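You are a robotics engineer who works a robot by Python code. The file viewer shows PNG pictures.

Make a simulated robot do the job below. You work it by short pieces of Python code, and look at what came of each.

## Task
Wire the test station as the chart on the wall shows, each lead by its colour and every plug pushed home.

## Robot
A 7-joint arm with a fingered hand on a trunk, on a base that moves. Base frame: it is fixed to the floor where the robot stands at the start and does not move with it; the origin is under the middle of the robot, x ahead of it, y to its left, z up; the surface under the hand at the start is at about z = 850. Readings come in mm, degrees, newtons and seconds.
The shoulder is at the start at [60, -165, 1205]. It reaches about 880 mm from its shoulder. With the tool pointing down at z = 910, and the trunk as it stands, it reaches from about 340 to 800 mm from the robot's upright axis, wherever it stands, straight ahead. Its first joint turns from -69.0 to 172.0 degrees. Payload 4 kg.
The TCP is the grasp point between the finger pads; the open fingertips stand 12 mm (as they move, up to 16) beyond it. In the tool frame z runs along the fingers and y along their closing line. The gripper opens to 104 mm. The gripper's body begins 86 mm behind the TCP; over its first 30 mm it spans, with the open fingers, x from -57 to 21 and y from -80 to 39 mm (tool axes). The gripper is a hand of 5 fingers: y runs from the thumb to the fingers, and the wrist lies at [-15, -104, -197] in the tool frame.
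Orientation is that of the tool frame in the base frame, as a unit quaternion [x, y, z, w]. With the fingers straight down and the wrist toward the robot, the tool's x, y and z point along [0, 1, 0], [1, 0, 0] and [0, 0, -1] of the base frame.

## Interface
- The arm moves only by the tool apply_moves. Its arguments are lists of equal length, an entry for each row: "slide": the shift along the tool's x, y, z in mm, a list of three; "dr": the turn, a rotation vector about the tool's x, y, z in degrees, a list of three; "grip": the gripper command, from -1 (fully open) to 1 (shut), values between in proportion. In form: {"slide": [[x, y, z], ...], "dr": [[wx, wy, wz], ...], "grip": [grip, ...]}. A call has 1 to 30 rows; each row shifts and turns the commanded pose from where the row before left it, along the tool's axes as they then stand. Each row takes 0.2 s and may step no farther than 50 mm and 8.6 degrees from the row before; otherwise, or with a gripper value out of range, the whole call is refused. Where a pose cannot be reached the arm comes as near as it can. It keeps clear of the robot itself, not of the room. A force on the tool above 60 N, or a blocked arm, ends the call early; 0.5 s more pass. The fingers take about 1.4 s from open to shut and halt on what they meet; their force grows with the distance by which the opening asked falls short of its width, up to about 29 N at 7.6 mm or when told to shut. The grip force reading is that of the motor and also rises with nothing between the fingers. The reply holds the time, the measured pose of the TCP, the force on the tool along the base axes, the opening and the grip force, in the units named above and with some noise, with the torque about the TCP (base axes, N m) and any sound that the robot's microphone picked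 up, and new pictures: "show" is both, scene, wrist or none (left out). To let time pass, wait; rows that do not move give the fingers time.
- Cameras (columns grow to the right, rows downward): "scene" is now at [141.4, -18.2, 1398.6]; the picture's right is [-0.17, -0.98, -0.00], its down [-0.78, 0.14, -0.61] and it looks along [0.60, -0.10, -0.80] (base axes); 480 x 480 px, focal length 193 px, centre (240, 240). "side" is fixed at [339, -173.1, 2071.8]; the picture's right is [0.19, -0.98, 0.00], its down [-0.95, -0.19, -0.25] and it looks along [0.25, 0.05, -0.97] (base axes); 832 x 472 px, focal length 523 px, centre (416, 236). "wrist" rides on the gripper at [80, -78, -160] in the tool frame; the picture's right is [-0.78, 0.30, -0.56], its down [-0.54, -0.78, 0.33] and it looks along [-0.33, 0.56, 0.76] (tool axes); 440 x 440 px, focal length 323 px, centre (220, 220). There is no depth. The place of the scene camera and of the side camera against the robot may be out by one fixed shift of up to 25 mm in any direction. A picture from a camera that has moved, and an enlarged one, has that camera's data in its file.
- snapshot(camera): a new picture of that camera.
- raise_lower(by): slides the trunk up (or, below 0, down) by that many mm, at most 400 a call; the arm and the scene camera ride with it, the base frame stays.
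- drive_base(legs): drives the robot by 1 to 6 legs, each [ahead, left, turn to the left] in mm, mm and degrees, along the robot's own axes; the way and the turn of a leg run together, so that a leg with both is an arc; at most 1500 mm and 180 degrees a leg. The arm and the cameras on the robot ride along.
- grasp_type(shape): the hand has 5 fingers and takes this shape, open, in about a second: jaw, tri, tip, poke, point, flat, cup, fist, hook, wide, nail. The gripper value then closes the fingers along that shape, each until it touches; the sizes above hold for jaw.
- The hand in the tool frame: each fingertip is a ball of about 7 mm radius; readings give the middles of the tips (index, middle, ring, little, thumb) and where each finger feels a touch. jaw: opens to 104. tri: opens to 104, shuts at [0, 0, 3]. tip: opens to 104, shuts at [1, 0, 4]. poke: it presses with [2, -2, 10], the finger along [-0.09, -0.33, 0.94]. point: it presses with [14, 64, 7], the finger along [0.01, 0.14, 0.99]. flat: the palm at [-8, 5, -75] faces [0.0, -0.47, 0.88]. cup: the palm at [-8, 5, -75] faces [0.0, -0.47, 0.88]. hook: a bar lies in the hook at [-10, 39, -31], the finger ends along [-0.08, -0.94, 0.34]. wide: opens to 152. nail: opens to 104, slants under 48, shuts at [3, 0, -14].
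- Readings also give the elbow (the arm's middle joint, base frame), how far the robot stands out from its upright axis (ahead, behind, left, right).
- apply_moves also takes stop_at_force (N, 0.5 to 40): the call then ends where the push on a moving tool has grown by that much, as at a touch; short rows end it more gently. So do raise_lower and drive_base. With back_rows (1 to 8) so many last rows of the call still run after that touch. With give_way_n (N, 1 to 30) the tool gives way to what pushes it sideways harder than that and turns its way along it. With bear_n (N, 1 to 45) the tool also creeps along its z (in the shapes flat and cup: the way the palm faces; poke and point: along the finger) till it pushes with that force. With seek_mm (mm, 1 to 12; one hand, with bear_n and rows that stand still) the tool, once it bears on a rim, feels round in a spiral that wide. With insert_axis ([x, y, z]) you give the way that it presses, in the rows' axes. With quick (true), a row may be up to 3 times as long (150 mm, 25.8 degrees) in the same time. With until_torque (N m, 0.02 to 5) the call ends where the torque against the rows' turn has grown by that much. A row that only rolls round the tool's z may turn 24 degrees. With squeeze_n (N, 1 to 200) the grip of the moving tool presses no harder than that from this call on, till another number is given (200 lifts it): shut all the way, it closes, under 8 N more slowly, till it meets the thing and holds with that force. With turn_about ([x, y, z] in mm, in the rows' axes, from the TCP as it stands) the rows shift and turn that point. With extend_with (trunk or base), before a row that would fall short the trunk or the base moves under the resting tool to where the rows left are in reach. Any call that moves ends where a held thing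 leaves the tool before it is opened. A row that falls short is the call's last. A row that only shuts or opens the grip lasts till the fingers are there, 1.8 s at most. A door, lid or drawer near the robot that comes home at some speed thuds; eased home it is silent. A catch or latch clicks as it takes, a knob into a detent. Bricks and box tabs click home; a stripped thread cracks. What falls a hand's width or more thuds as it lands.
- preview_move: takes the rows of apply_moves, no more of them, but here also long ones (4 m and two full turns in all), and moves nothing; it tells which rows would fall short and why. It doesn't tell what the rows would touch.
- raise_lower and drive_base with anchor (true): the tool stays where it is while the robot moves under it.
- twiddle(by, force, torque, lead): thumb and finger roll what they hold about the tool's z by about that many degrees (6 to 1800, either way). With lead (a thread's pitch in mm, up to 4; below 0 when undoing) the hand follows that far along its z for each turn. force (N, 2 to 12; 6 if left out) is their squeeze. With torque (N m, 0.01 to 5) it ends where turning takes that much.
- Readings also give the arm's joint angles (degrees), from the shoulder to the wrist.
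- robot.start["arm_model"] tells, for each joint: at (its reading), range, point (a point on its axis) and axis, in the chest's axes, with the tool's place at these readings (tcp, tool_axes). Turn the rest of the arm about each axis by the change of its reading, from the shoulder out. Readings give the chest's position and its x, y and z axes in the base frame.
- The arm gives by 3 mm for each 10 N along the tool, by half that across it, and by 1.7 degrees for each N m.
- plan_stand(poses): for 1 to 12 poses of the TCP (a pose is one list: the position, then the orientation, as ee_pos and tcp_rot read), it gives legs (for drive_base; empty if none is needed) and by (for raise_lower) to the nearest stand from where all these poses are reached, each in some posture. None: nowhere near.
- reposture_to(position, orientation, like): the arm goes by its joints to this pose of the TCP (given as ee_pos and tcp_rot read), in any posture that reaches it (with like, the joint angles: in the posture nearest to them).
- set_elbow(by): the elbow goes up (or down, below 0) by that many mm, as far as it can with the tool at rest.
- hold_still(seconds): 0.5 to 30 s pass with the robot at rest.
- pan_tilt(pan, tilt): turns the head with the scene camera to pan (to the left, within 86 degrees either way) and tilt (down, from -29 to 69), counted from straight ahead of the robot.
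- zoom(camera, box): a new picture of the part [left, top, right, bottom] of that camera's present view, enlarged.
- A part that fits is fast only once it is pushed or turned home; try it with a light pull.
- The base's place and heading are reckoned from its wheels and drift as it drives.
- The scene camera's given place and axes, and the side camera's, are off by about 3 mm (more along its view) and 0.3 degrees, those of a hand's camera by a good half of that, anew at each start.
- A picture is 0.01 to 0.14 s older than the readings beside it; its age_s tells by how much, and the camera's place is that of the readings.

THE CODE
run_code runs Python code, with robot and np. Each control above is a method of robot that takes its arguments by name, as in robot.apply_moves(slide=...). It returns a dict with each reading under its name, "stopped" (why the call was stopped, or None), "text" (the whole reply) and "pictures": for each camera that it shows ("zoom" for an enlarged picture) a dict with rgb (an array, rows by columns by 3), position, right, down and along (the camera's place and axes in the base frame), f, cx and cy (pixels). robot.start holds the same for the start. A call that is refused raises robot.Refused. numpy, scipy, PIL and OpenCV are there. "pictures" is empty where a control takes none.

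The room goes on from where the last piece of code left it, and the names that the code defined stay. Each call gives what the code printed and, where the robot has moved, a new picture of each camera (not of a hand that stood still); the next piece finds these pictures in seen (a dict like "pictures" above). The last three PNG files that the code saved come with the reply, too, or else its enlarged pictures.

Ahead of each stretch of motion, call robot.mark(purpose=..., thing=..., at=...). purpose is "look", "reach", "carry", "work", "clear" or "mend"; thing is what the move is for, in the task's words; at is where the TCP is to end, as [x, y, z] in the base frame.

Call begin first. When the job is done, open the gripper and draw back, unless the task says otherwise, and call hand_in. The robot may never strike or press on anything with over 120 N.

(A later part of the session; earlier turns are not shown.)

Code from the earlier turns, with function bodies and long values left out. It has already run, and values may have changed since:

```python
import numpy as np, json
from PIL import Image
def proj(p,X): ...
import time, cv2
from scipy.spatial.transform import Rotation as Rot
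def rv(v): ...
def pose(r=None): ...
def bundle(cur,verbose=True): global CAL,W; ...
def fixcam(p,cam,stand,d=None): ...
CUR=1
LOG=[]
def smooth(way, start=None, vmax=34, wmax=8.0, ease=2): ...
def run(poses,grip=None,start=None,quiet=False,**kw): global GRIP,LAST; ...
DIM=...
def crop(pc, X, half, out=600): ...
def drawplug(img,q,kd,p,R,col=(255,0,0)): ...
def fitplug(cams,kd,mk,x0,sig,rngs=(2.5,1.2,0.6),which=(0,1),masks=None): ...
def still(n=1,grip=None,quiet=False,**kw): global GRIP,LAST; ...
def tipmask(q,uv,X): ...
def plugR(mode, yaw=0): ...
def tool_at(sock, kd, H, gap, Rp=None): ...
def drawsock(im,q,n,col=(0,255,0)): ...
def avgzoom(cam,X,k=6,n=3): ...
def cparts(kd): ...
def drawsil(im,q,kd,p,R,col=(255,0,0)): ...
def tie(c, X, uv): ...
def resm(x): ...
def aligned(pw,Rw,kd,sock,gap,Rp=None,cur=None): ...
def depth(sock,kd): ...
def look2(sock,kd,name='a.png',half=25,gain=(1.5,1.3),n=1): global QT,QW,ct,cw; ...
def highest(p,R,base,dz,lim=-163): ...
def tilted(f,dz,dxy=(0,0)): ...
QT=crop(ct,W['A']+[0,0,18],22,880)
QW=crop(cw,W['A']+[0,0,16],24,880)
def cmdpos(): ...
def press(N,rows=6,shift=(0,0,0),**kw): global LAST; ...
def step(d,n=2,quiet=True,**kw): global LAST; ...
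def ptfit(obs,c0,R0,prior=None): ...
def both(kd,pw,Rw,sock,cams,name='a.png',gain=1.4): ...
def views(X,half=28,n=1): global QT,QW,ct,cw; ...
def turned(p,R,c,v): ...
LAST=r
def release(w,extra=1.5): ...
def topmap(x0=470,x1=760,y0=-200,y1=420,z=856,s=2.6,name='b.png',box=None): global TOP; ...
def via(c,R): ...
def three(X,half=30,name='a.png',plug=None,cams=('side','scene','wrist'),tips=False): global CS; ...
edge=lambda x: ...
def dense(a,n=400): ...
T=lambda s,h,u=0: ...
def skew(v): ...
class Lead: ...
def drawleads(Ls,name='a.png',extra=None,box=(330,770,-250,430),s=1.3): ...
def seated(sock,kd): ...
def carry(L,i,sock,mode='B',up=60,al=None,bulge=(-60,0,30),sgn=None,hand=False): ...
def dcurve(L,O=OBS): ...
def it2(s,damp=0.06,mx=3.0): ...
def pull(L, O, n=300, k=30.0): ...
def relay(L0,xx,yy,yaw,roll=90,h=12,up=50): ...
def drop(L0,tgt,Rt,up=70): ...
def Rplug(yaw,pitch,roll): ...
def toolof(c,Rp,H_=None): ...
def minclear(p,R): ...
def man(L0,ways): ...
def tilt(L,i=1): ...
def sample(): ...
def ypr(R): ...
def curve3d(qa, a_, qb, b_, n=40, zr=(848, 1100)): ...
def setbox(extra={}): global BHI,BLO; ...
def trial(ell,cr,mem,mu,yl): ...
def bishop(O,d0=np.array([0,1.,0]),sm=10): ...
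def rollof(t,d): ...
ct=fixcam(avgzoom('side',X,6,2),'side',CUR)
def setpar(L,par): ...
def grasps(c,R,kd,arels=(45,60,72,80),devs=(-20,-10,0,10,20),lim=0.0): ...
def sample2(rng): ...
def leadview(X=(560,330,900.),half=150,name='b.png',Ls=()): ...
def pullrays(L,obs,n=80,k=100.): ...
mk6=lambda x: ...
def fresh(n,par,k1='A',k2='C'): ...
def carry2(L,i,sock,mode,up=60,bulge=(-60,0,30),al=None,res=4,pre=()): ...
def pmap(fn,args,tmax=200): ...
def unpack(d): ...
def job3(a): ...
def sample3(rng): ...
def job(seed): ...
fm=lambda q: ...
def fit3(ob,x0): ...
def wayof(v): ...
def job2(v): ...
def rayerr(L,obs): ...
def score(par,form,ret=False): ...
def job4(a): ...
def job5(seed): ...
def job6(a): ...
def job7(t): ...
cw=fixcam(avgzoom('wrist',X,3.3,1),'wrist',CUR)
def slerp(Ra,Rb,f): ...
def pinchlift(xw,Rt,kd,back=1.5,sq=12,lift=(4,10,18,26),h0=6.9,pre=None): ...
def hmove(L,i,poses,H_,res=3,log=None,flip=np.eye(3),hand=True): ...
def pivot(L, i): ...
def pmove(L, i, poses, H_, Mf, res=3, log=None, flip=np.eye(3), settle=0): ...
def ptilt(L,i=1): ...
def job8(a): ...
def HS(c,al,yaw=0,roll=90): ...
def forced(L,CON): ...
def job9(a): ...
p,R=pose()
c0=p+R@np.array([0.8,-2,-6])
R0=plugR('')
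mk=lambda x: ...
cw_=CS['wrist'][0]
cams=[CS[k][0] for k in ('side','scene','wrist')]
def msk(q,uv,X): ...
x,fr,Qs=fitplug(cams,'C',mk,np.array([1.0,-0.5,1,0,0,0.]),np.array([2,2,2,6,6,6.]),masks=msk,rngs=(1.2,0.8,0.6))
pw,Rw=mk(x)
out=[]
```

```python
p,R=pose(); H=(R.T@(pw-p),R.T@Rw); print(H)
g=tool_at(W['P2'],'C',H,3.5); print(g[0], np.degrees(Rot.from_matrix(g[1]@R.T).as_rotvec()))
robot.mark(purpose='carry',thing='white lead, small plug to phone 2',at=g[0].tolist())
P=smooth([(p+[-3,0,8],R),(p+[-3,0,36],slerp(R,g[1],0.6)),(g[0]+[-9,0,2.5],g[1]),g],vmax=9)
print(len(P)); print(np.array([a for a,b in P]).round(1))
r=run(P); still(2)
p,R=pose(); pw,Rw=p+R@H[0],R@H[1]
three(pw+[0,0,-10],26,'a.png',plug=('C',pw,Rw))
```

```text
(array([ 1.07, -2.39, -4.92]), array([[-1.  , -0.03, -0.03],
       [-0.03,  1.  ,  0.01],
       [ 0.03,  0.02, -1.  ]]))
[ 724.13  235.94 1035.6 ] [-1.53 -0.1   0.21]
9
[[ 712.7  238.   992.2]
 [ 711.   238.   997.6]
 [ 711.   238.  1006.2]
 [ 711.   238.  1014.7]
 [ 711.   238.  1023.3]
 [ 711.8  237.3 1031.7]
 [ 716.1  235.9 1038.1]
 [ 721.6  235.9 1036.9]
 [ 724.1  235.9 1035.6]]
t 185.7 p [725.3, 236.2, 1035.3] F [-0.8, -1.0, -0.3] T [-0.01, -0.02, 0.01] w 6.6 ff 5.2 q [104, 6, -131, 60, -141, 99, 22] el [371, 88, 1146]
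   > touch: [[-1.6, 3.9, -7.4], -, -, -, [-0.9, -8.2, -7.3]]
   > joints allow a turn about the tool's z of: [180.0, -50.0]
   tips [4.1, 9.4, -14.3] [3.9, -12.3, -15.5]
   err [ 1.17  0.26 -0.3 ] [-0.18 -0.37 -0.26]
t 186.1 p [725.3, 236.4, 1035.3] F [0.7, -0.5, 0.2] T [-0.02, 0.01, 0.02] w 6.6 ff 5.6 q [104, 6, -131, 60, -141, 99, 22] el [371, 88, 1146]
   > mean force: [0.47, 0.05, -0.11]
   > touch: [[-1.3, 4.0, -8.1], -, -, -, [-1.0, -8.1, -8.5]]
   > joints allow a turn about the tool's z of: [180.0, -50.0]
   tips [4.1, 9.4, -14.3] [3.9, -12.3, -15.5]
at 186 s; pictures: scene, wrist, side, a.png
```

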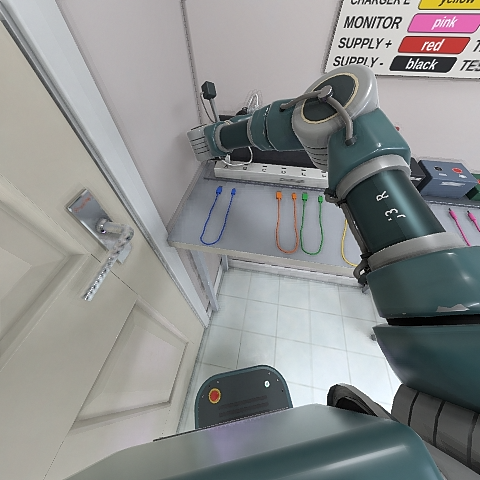

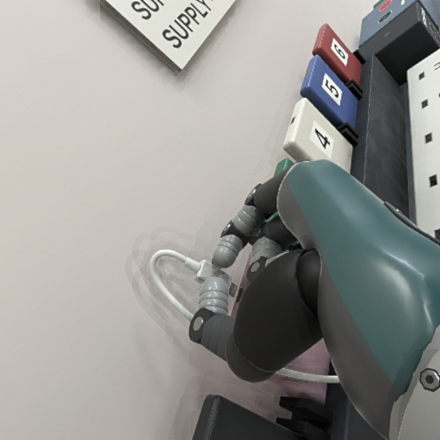

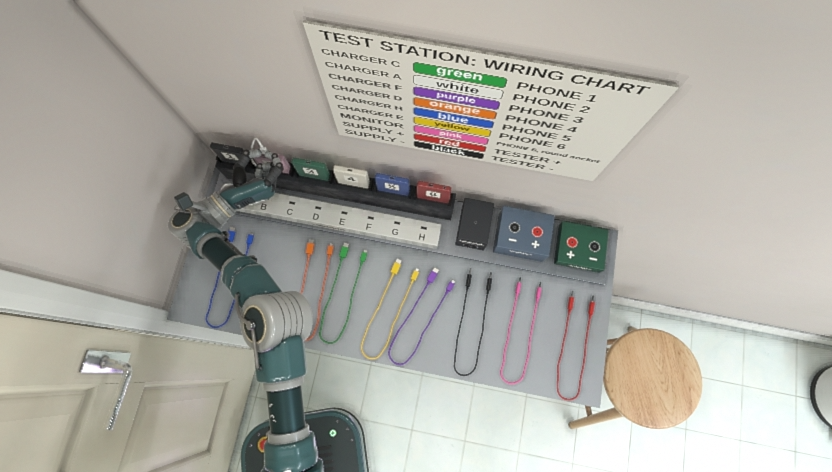

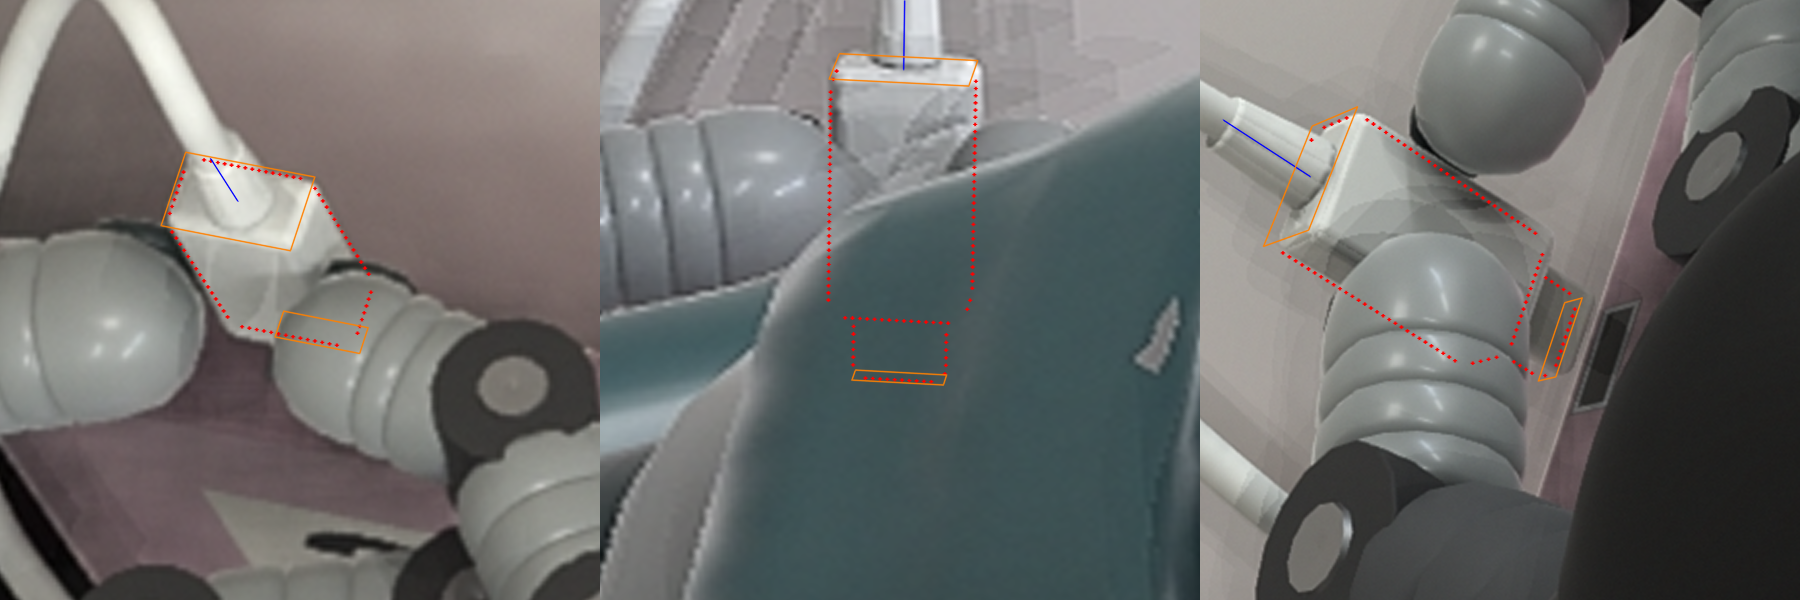

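```python
views(pw+[0,0,-10],24,3)
both('C',pw,Rw,'P2',[QT,QW])
```

```text
at 186 s; pictures: a.png
```

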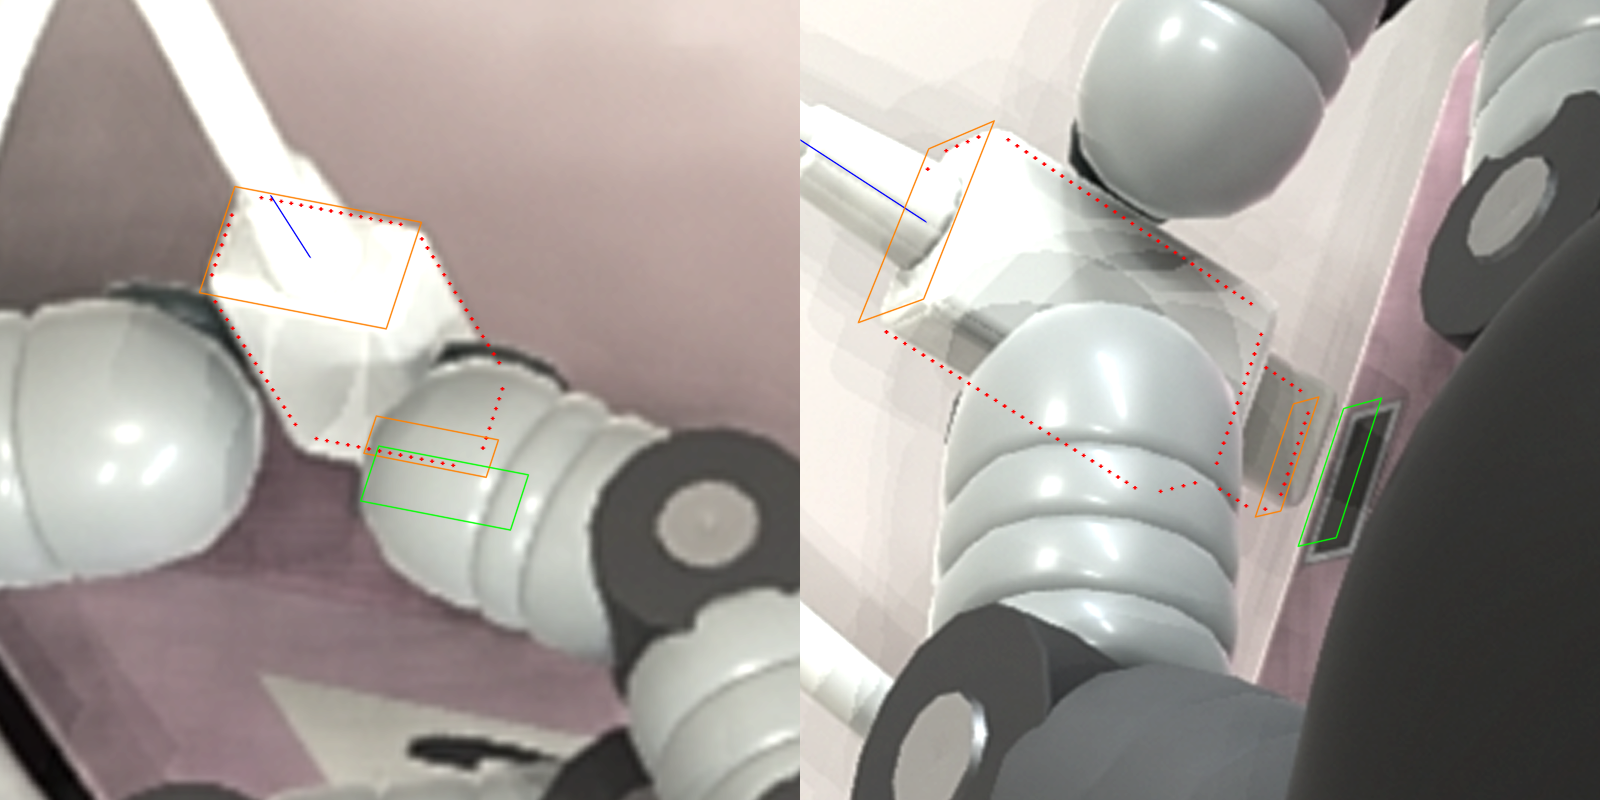

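```python
uvS=np.array([1354-800,481.])
Xs=W['P2']
QW2,e=tie(QW,Xs,uvS); print(e)
cw2=dict(cw); cw2['position']=np.array(cw['position'])+e
mk=lambda x:(pw+x[:3],rv(np.radians(x[3:]))@Rw)
def msk(q,uv,X):
    p,R=pose(); ok=np.ones(len(uv),bool); T=np.array(LAST['fingertips'])
    for i,dv in ((0,[0,1,-0.2]),(4,[0,-1,-0.2])):
        for s in (0,6,12,18):
            c=p+R@(T[i]+s*np.array(dv)); ok&=np.linalg.norm(uv-proj(q,c),axis=1)>q['f']*8.3/np.linalg.norm(c-q['position'])
    return ok
def msk2(q,uv,X,pR=None): return msk(q,uv,X)
x,fr,Qs=fitplug([ct,cw2],'C',mk,np.array([-0.5,-0.5,0,0,0,0.]),np.array([2,2,2,6,6,6.]),masks=msk,rngs=(1.2,0.8,0.5))
print(x,fr); pw2,Rw2=mk(x); print('tip-sock',pw2+Rw2[:,0]*17.2-Xs); print(Rw2.round(3))
both('C',pw2,Rw2,'P2',[QT,QW2],gain=1.0)
```

```text
[ 0.45 -0.24  0.88]
[-0.69 -0.31  0.71 -0.2   3.43  0.59] 0.8796296296296297
tip-sock [-0.44  0.05  3.89]
[[-0.05  0.01 -1.  ]
 [-0.01 -1.   -0.01]
 [-1.    0.01  0.05]]
at 186 s; pictures: a.png
```

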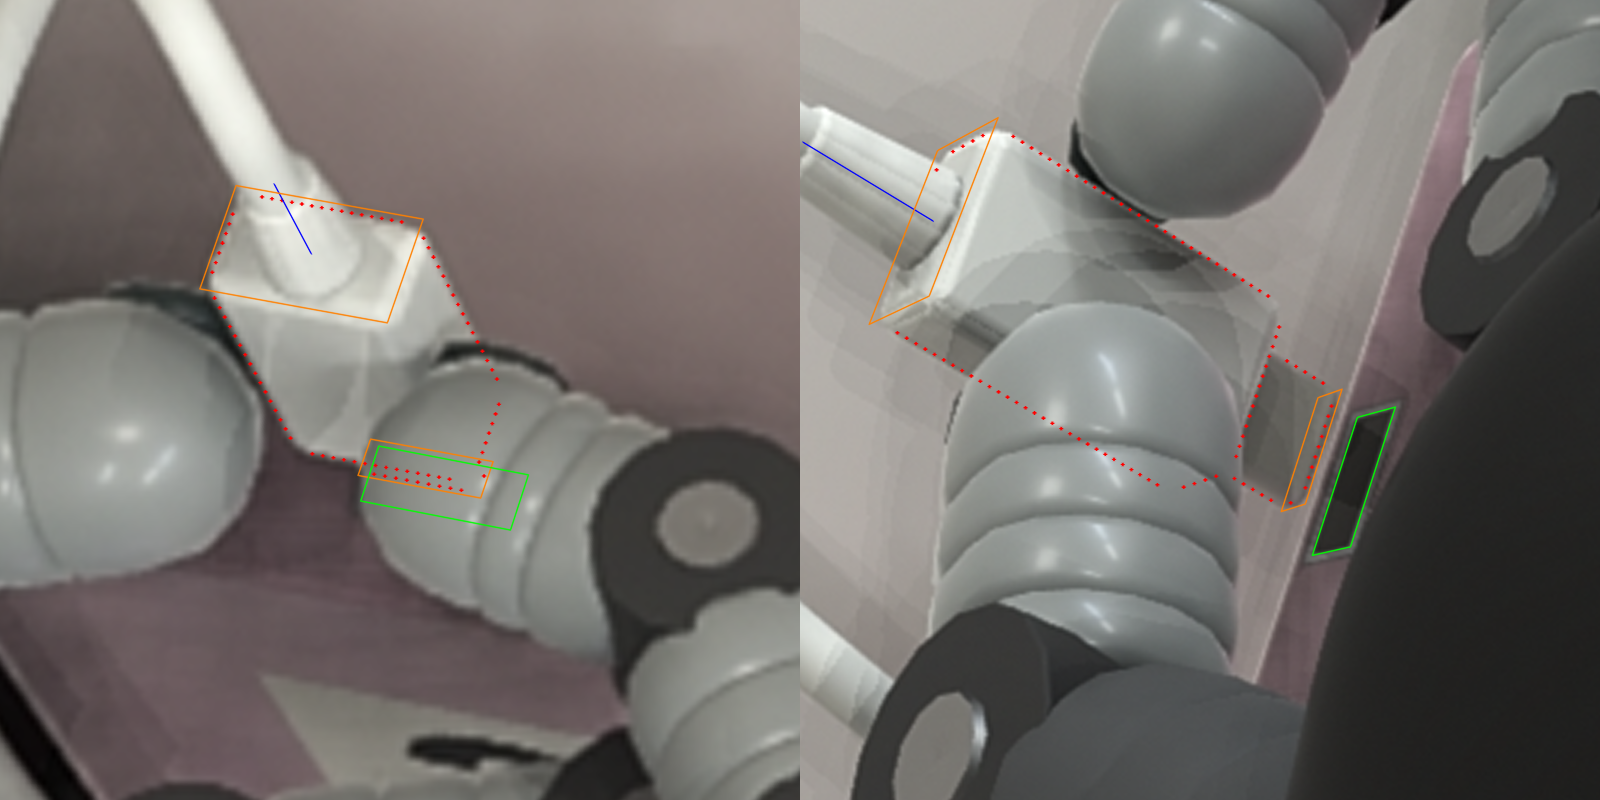

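```python
g,H=aligned(pw2,Rw2,'C',W['P2'],1.2); p,R=pose(); print(g[0]-p,np.degrees(Rot.from_matrix(g[1]@R.T).as_rotvec()))
robot.mark(purpose='work',thing='white lead, small plug into phone 2',at=(g[0]+[0,0,-7]).tolist())
P=[(p+(g[0]-p)*0.6,slerp(R,g[1],0.6)),g]+[(g[0]+[0,0,-d],g[1]) for d in (1,2,3,4,5,6)]
r=run(P,stop_at_force=3.0); still(2); print(depth('P2','C'))
p,R=pose(); pw,Rw=p+R@H[0],R@H[1]
views(pw+[0,0,-6],24,1); both('C',pw,Rw,'P2',[QT,QW],gain=1.0)
```

```text
[-0.4  -0.19 -2.39] [ 0.38 -3.06 -0.34]
t 188.2 p [723.9, 236.0, 1026.7] F [-0.7, -0.3, 2.0] T [0.0, 0.03, 0.02] w 6.2 ff 8.5 q [102, 5, -132, 58, -143, 100, 25] el [368, 97, 1132]
   > touch: [[-0.8, 3.7, -7.8], -, -, -, [-0.5, -8.7, -7.1]]
   > joints allow a turn about the tool's z of: [170.0, -50.0]
   tips [4.0, 9.3, -12.7] [4.2, -14.0, -14.3]
   err [-1.   -0.21 -0.21] [-0.17  0.3  -0.04]
t 189.1 p [723.9, 236.2, 1026.5] F [-0.1, 0.3, 1.6] T [0.01, 0.03, 0.01] w 4.5 ff 5.0 q [102, 5, -132, 58, -143, 100, 25] el [368, 97, 1132]
   > mean force: [-0.31, 0.28, 1.72]
   > touch: [[-1.8, 4.1, -7.3], -, -, -, [0.3, -8.4, -6.6]]
   > joints allow a turn about the tool's z of: [170.0, -50.0]
   tips [4.1, 8.3, -12.7] [4.0, -12.5, -14.3]
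[-1.08 -0.05 -5.19]
at 189 s; pictures: scene, wrist, side, a.png
```

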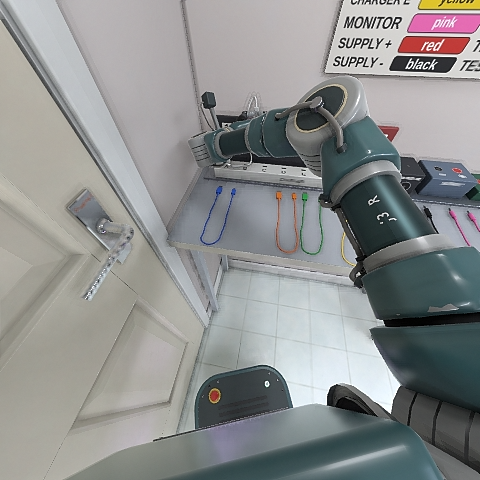

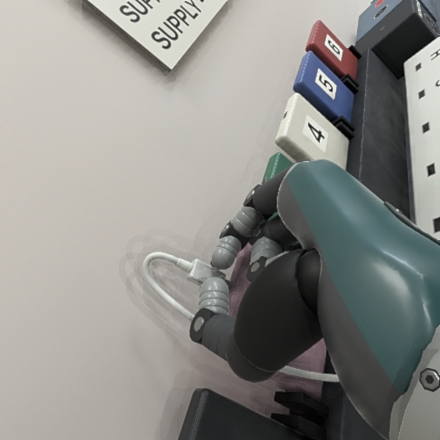

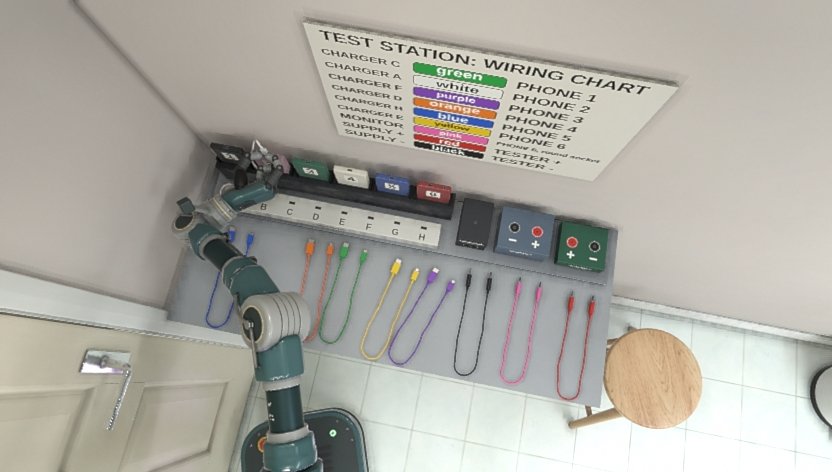

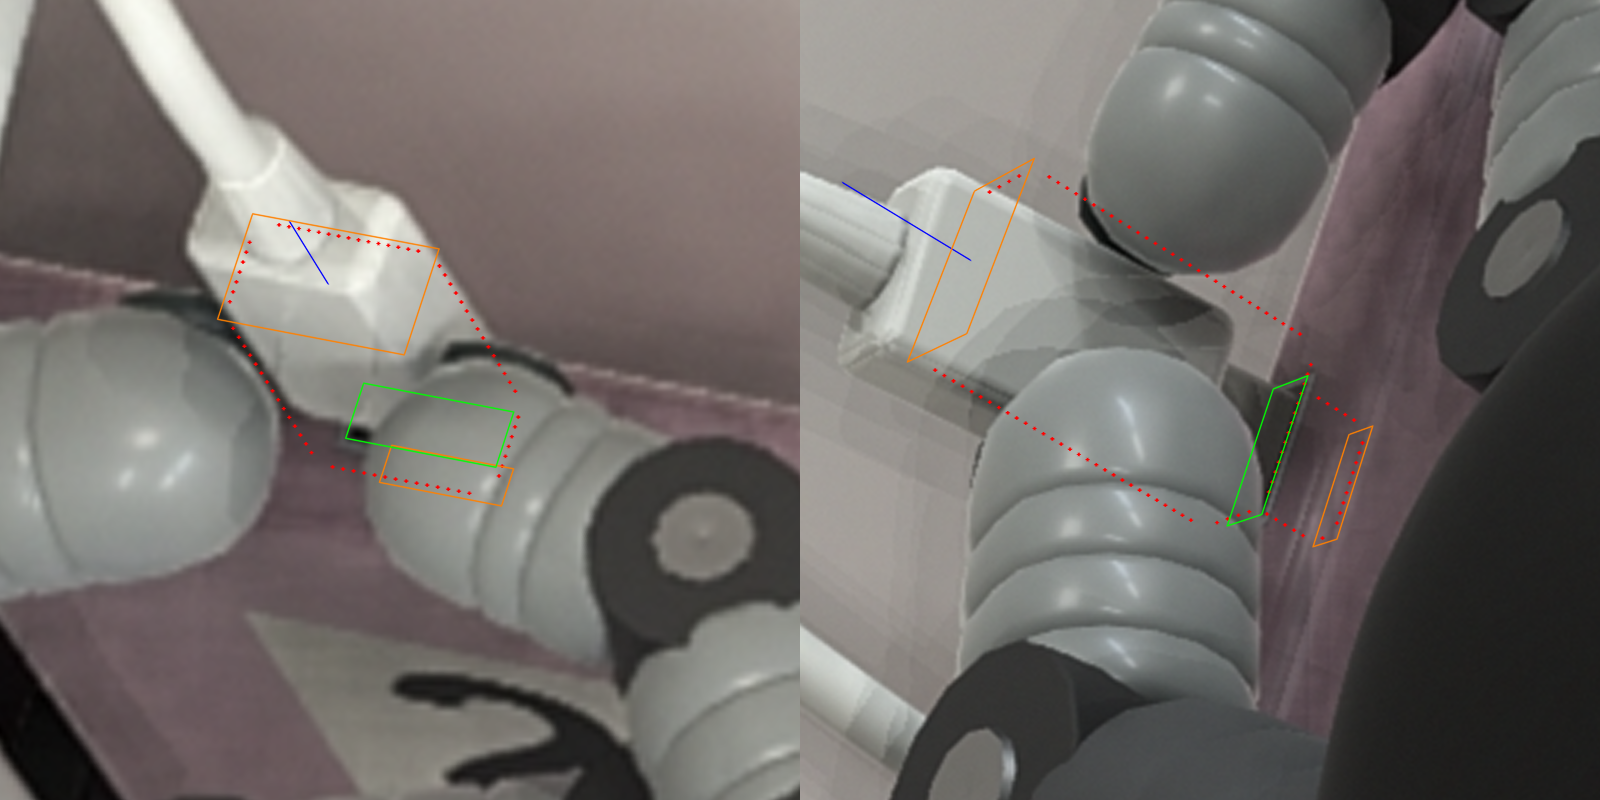

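```python
views(pw+[0,0,-3],22,4)
cs_=fixcam(avgzoom('scene',pw,6,3),'scene',CUR); QS=crop(cs_,pw,22,800)
Image.fromarray(np.hstack([cv2.convertScaleAbs(q['rgb'],alpha=a_) for q,a_ in ((QT,1.1),(QW,1.6))])).save('a.png')
Image.fromarray(QS['rgb']).save('b.png')
```

```text
at 189 s; pictures: a.png, b.png
```

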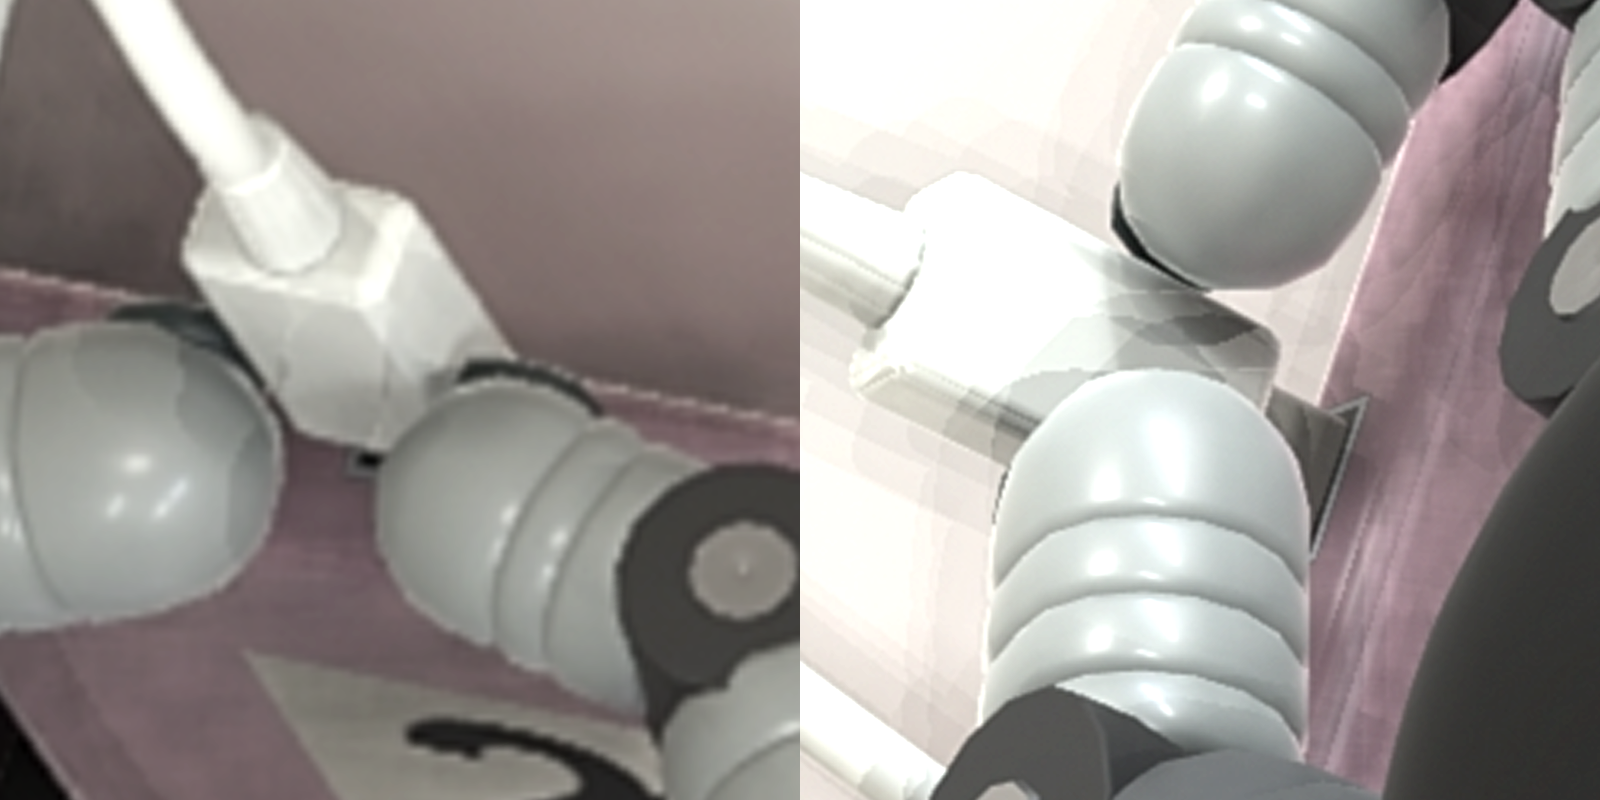

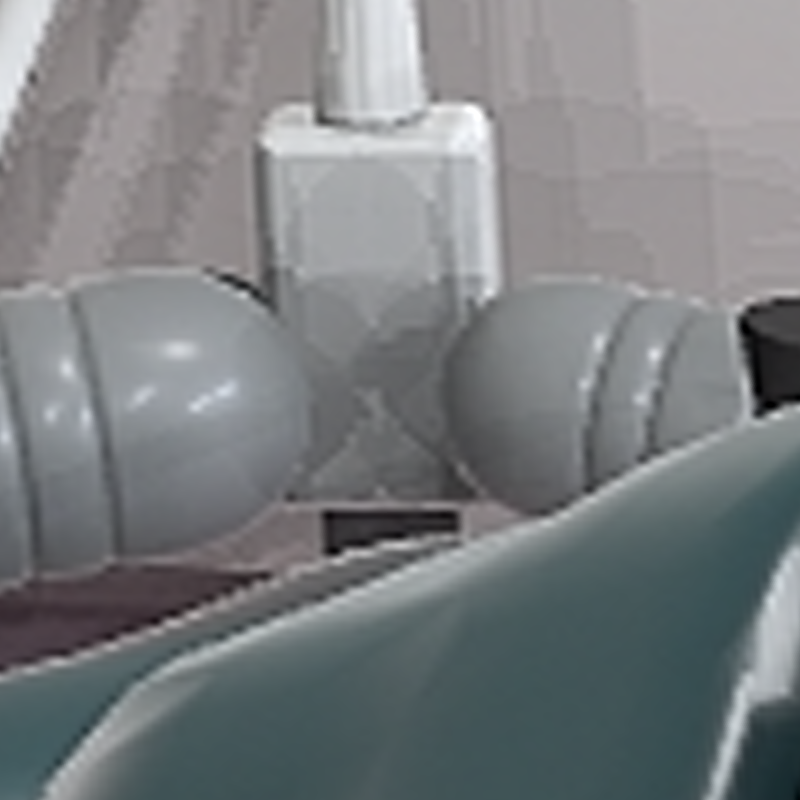

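```python
QW2,e=tie(QW,W['P2']+[-2.3,-5.35,0],np.array([1368-800,396.])); print(e)
cw2=dict(cw); cw2['position']=np.array(cw['position'])+e
c0=W['P2']+[0.5,0.8,15.8]; R0=plugR('')
mk=lambda x:(c0+x[:3],rv(np.radians(x[3:]))@R0)
def msk3(q,uv,X):
    ok=msk(q,uv,X)
    return ok&(X[:,2]>1018)
x,fr,Qs=fitplug([ct,cw2,cs_],'C',mk,np.array([0,0,0,-3,3,0.]),np.array([2,2,2,6,6,6.]),masks=msk3,rngs=(1.5,1.0,0.5))
print(x,fr); pw2,Rw2=mk(x); print('tip-sock',pw2+Rw2[:,0]*17.2-Xs); print(Rw2.round(3)); p,R=pose(); print('in tool',R.T@(pw2-p))
both('C',pw2,Rw2,'P2',[QT,QW2],gain=1.0); both('C',pw2,Rw2,'P2',[QS],name='b.png',gain=1.0)
```

```text
[-0.01 -0.21  0.2 ]
[ 0.02  0.34  1.06 -3.89  1.81 -1.62] 0.8581560283687943
tip-sock [-0.04 -0.02 -0.29]
[[-0.03 -0.03 -1.  ]
 [-0.07 -1.    0.03]
 [-1.    0.07  0.03]]
in tool [ 6.59 -3.11 -4.03]
at 189 s; pictures: a.png, b.png
```

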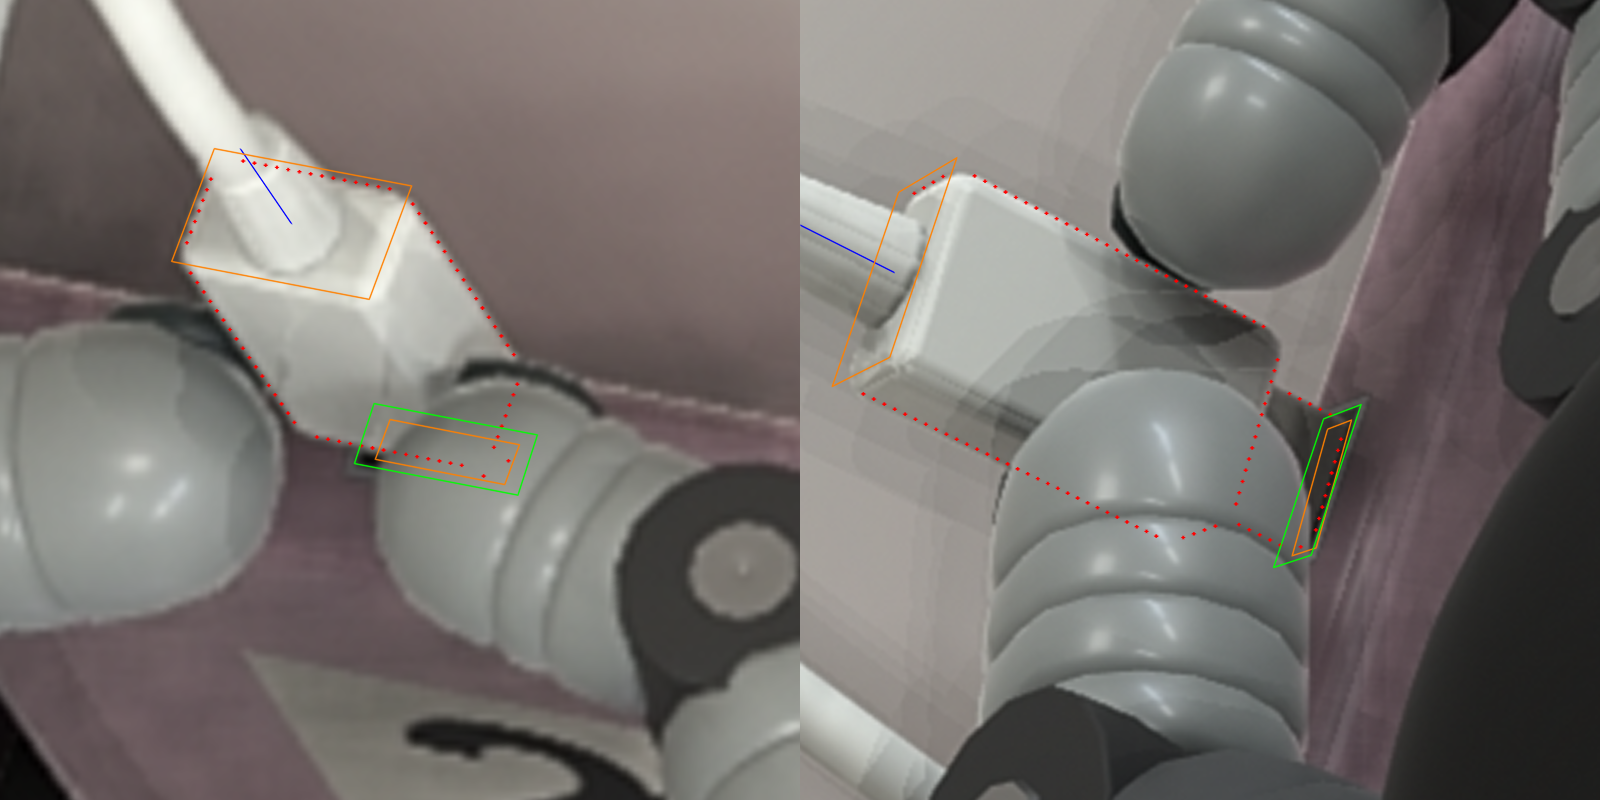

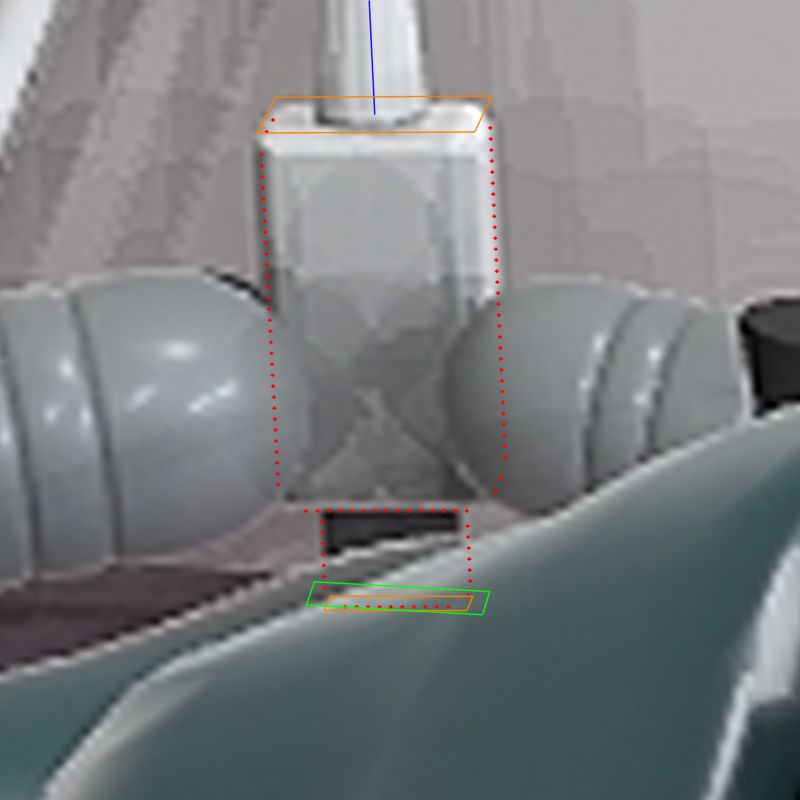

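```python
cz=fixcam(avgzoom('wrist',W['P2']+[0,0,2],6,10),'wrist',CUR); cz['position']=np.array(cz['position'])+e
q=crop(cz,W['P2']+[0,0,2],9,900); im=(np.clip((q['rgb'].astype(float)/255*2.2),0,1)**0.7*255).astype(np.uint8); im2=im.copy(); drawplug(im2,q,'C',pw2,Rw2); drawsock(im2,q,'P2')
Image.fromarray(np.hstack([im,im2])).save('a.png')
```

```text
at 189 s; pictures: a.png
```

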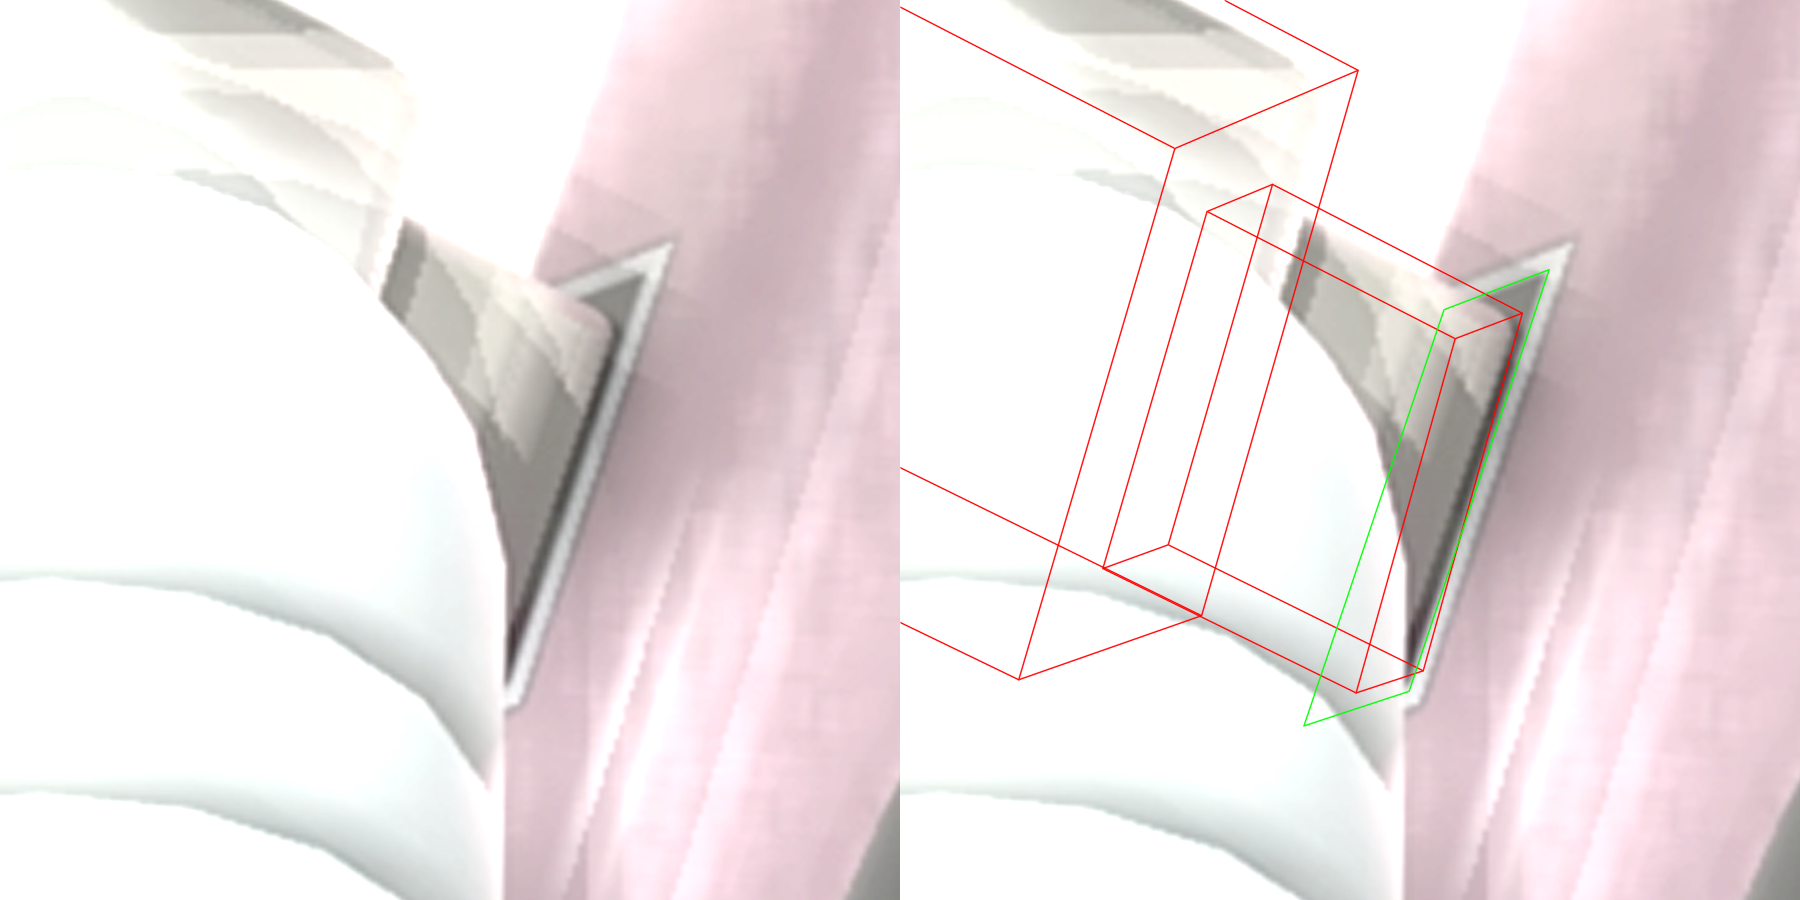

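```python
for r in LOG:
    p_=np.array(r['ee_pos'])
    if abs(p_[1]-320)<12 and 640<p_[0]<690 and p_[2]<930:
        print(round(r.get('time',r.get('t',0)),1) if not isinstance(r.get('time',0),str) else r['time'],p_,'F',r['ft_force'],r.get('mean force'),'w',r.get('width',r.get('gripper_width')),r.get('finger_force',''),r.get('heard',''),(r['stopped'] or '')[:60])
print(LAST['text'])
```

```text
0 [668.8 322.4 924.9] F [0.7, -0.6, -0.4] None w 9.9 7.8  
0 [666.  322.5 915.6] F [0.3, -0.5, -0.1] None w 10.0 8.1  
0 [666.1 320.9 908.2] F [-0.9, -1.0, -0.1] None w 9.4 17.5  stopped in row 8: the force on the tool changed by as much a
0 [667.1 321.9 900.2] F [-3.6, -4.5, 10.5] None w 10.1 18.0  
0 [666.8 321.8 900.2] F [-0.7, -1.3, 5.6] None w 10.0 18.3  
0 [665.2 321.4 900.8] F [0.5, -0.2, 0.6] [-0.48, -0.54, 0.36] w 20.2 0.2  
0 [669.1 322.4 907.6] F [0.3, 0.4, -0.1] None w 20.2 0.0  
0 [669.6 322.4 907.4] F [-0.1, 0.3, 0.1] None w 20.2 0.0  
0 [669.6 322.1 909.6] F [0.2, -0.7, 0.5] None w 20.2 0.1  
0 [669.8 322.2 909.4] F [0.7, -0.4, -0.1] [-0.09, 0.43, 0.24] w 10.0 25.8  
0 [669.5 320.7 907. ] F [1.8, 2.0, 12.9] None w 9.2 26.0  
0 [670.4 320.9 901.2] F [2.0, -0.3, 16.2] None w 9.2 26.6 snap 
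0 [669.2 320.8 904.6] F [2.3, 1.7, 2.7] [1.5, 1.57, 2.28] w 9.1 25.6  
0 [670.7 318.9 909.7] F [2.0, -0.3, -1.8] [1.15, 0.54, -0.87] w 8.4 25.9  
0 [668.5 321.7 909.7] F [1.6, -0.7, 2.7] [2.81, -0.84, 2.04] w 7.7 25.6  
0 [669.8 321.9 908.8] F [0.5, 0.1, 3.7] None w 7.8 26.0  
0 [670.  321.9 902.3] F [0.1, -4.2, 17.7] [1.74, -1.31, 12.73] w 8.4 25.7  
0 [670.2 322.  902.7] F [-1.0, -2.3, 6.7] [-0.22, -1.93, 6.44] w 8.4 25.9  
0 [669.5 322.3 903. ] F [1.5, -0.1, 1.2] [1.16, -0.21, 0.92] w 8.3 25.9  
0 [669.8 322.3 903.5] F [0.1, 0.7, -0.1] [-0.08, 0.18, 0.03] w 8.3 26.2  
0 [669.9 322.2 903.5] F [-0.9, 1.6, -0.7] [-0.55, 1.16, 0.42] w 8.3 25.8  
0 [671.4 320.5 904.7] F [-1.3, 2.5, -0.7] [-0.41, 2.17, 0.04] w 8.3 26.0  
0 [670.2 320.3 904.8] F [-1.2, 0.4, -2.4] [-1.57, 0.58, -1.99] w 8.1 26.4  
0 [671.6 320.9 907.1] F [-0.8, 0.4, -3.4] [-0.64, 1.05, -1.98] w 7.5 26.2  
0 [671.1 319.8 911.6] F [-0.2, -0.5, 1.5] [-0.05, -0.03, -0.06] w 7.6 26.3 pop 
0 [667.9 321.9 901.6] F [1.7, 1.8, 17.8] [0.87, 2.53, 15.66] w 7.3 25.6  
0 [670.  318.1 911.1] F [-0.2, 0.7, -1.0] None w 7.4 25.1  
0 [669.3 319.2 912.5] F [-0.7, 0.5, -0.3] [-0.04, 0.14, 0.06] w 8.2 7.1  
0 [670.  321.9 909. ] F [-0.4, -0.3, 0.6] [-0.43, -0.25, 0.06] w 9.0 7.2  
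0 [668.8 320.8 903.9] F [1.5, 2.5, 1.9] None w 9.5 7.1  stopped in row 6: the force on the tool changed by as much a
0 [668.8 320.5 903.9] F [0.3, 2.5, 2.4] None w 9.5 7.0  
0 [669.1 320.9 901.5] F [-0.9, 2.7, 5.8] [-0.23, 1.16, 6.07] w 9.6 6.8  
0 [669.7 320.6 901.8] F [1.4, 2.6, 7.5] [0.33, 2.59, 6.44] w 9.4 13.7  
0 [670.  320.2 901.5] F [1.7, 3.2, 10.7] [1.46, 3.91, 10.9] w 9.0 13.5  
0 [670.  321.5 901.7] F [2.5, 3.2, 2.3] None w 8.7 13.9  
0 [668.7 320.6 903. ] F [-0.4, -0.3, -0.3] [-0.29, 0.31, 0.38] w 22.2 0.1  
0 [670.6 318.8 912.8] F [-0.4, 0.8, -1.0] None w 21.0 0.0  
0 [670.3 318.7 912.6] F [0.0, 0.3, -0.2] [-0.12, 0.2, -0.1] w 15.9 21.8  
0 [669.  319.3 910.7] F [0.6, -0.8, 8.5] [0.61, -0.84, 6.22] w 12.3 22.5  
0 [669.6 318.  902.2] F [0.8, -0.1, 17.2] [0.95, 0.59, 14.7] w 12.4 21.7 snap 
0 [669.  318.  904.8] F [2.2, 2.0, 3.6] None w 11.9 22.5  
0 [668.9 316.2 903. ] F [0.1, 0.8, 0.3] [0.32, 0.67, 1.27] w 25.9 0.1  
clock: 189.1
ee_pos: [723.9, 236.2, 1026.5]
tcp_rot: [0.699, -0.001, 0.715, 0.018]
ft_force: [-0.1, 0.3, 1.6]
mean force: [-0.31, 0.28, 1.72]
ft_torque: [0.01, 0.03, 0.01]
gripper_width: 4.5
finger_force: 5.0
shape: nail
fingertips: [[4.1, 8.3, -12.7], [-8.3, -3.1, -57.7], [-24.8, -5.1, -64.5], [-37.3, -5.2, -69.9], [4.0, -12.5, -14.3]]
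touch: [[-1.8, 4.1, -7.3], -, -, -, [0.3, -8.4, -6.6]]
joint angles: [102.3, 4.6, -131.6, 58.1, -142.9, 99.7, 25.2]
elbow: [368.1, 97.1, 1132.3]
joints allow a turn about the tool's z of: [170.0, -50.0]
trunk travel left (down, up): [-568.0, 342.0]
robot x, y, heading: [-61.0, 124.4, 20.3]
stands out: [782.0, 240.0, 240.0, 259.0]
chest position: [-59.2, 124.8, 1073.0]
chest axes: [[0.9373, 0.3485, -0.0033], [-0.3485, 0.9373, 0.0012], [0.0035, 0.0, 1.0]]
head pan, tilt: [-10.0, 52.6]
at 189 s; pictures: none, as the robot has not moved
```

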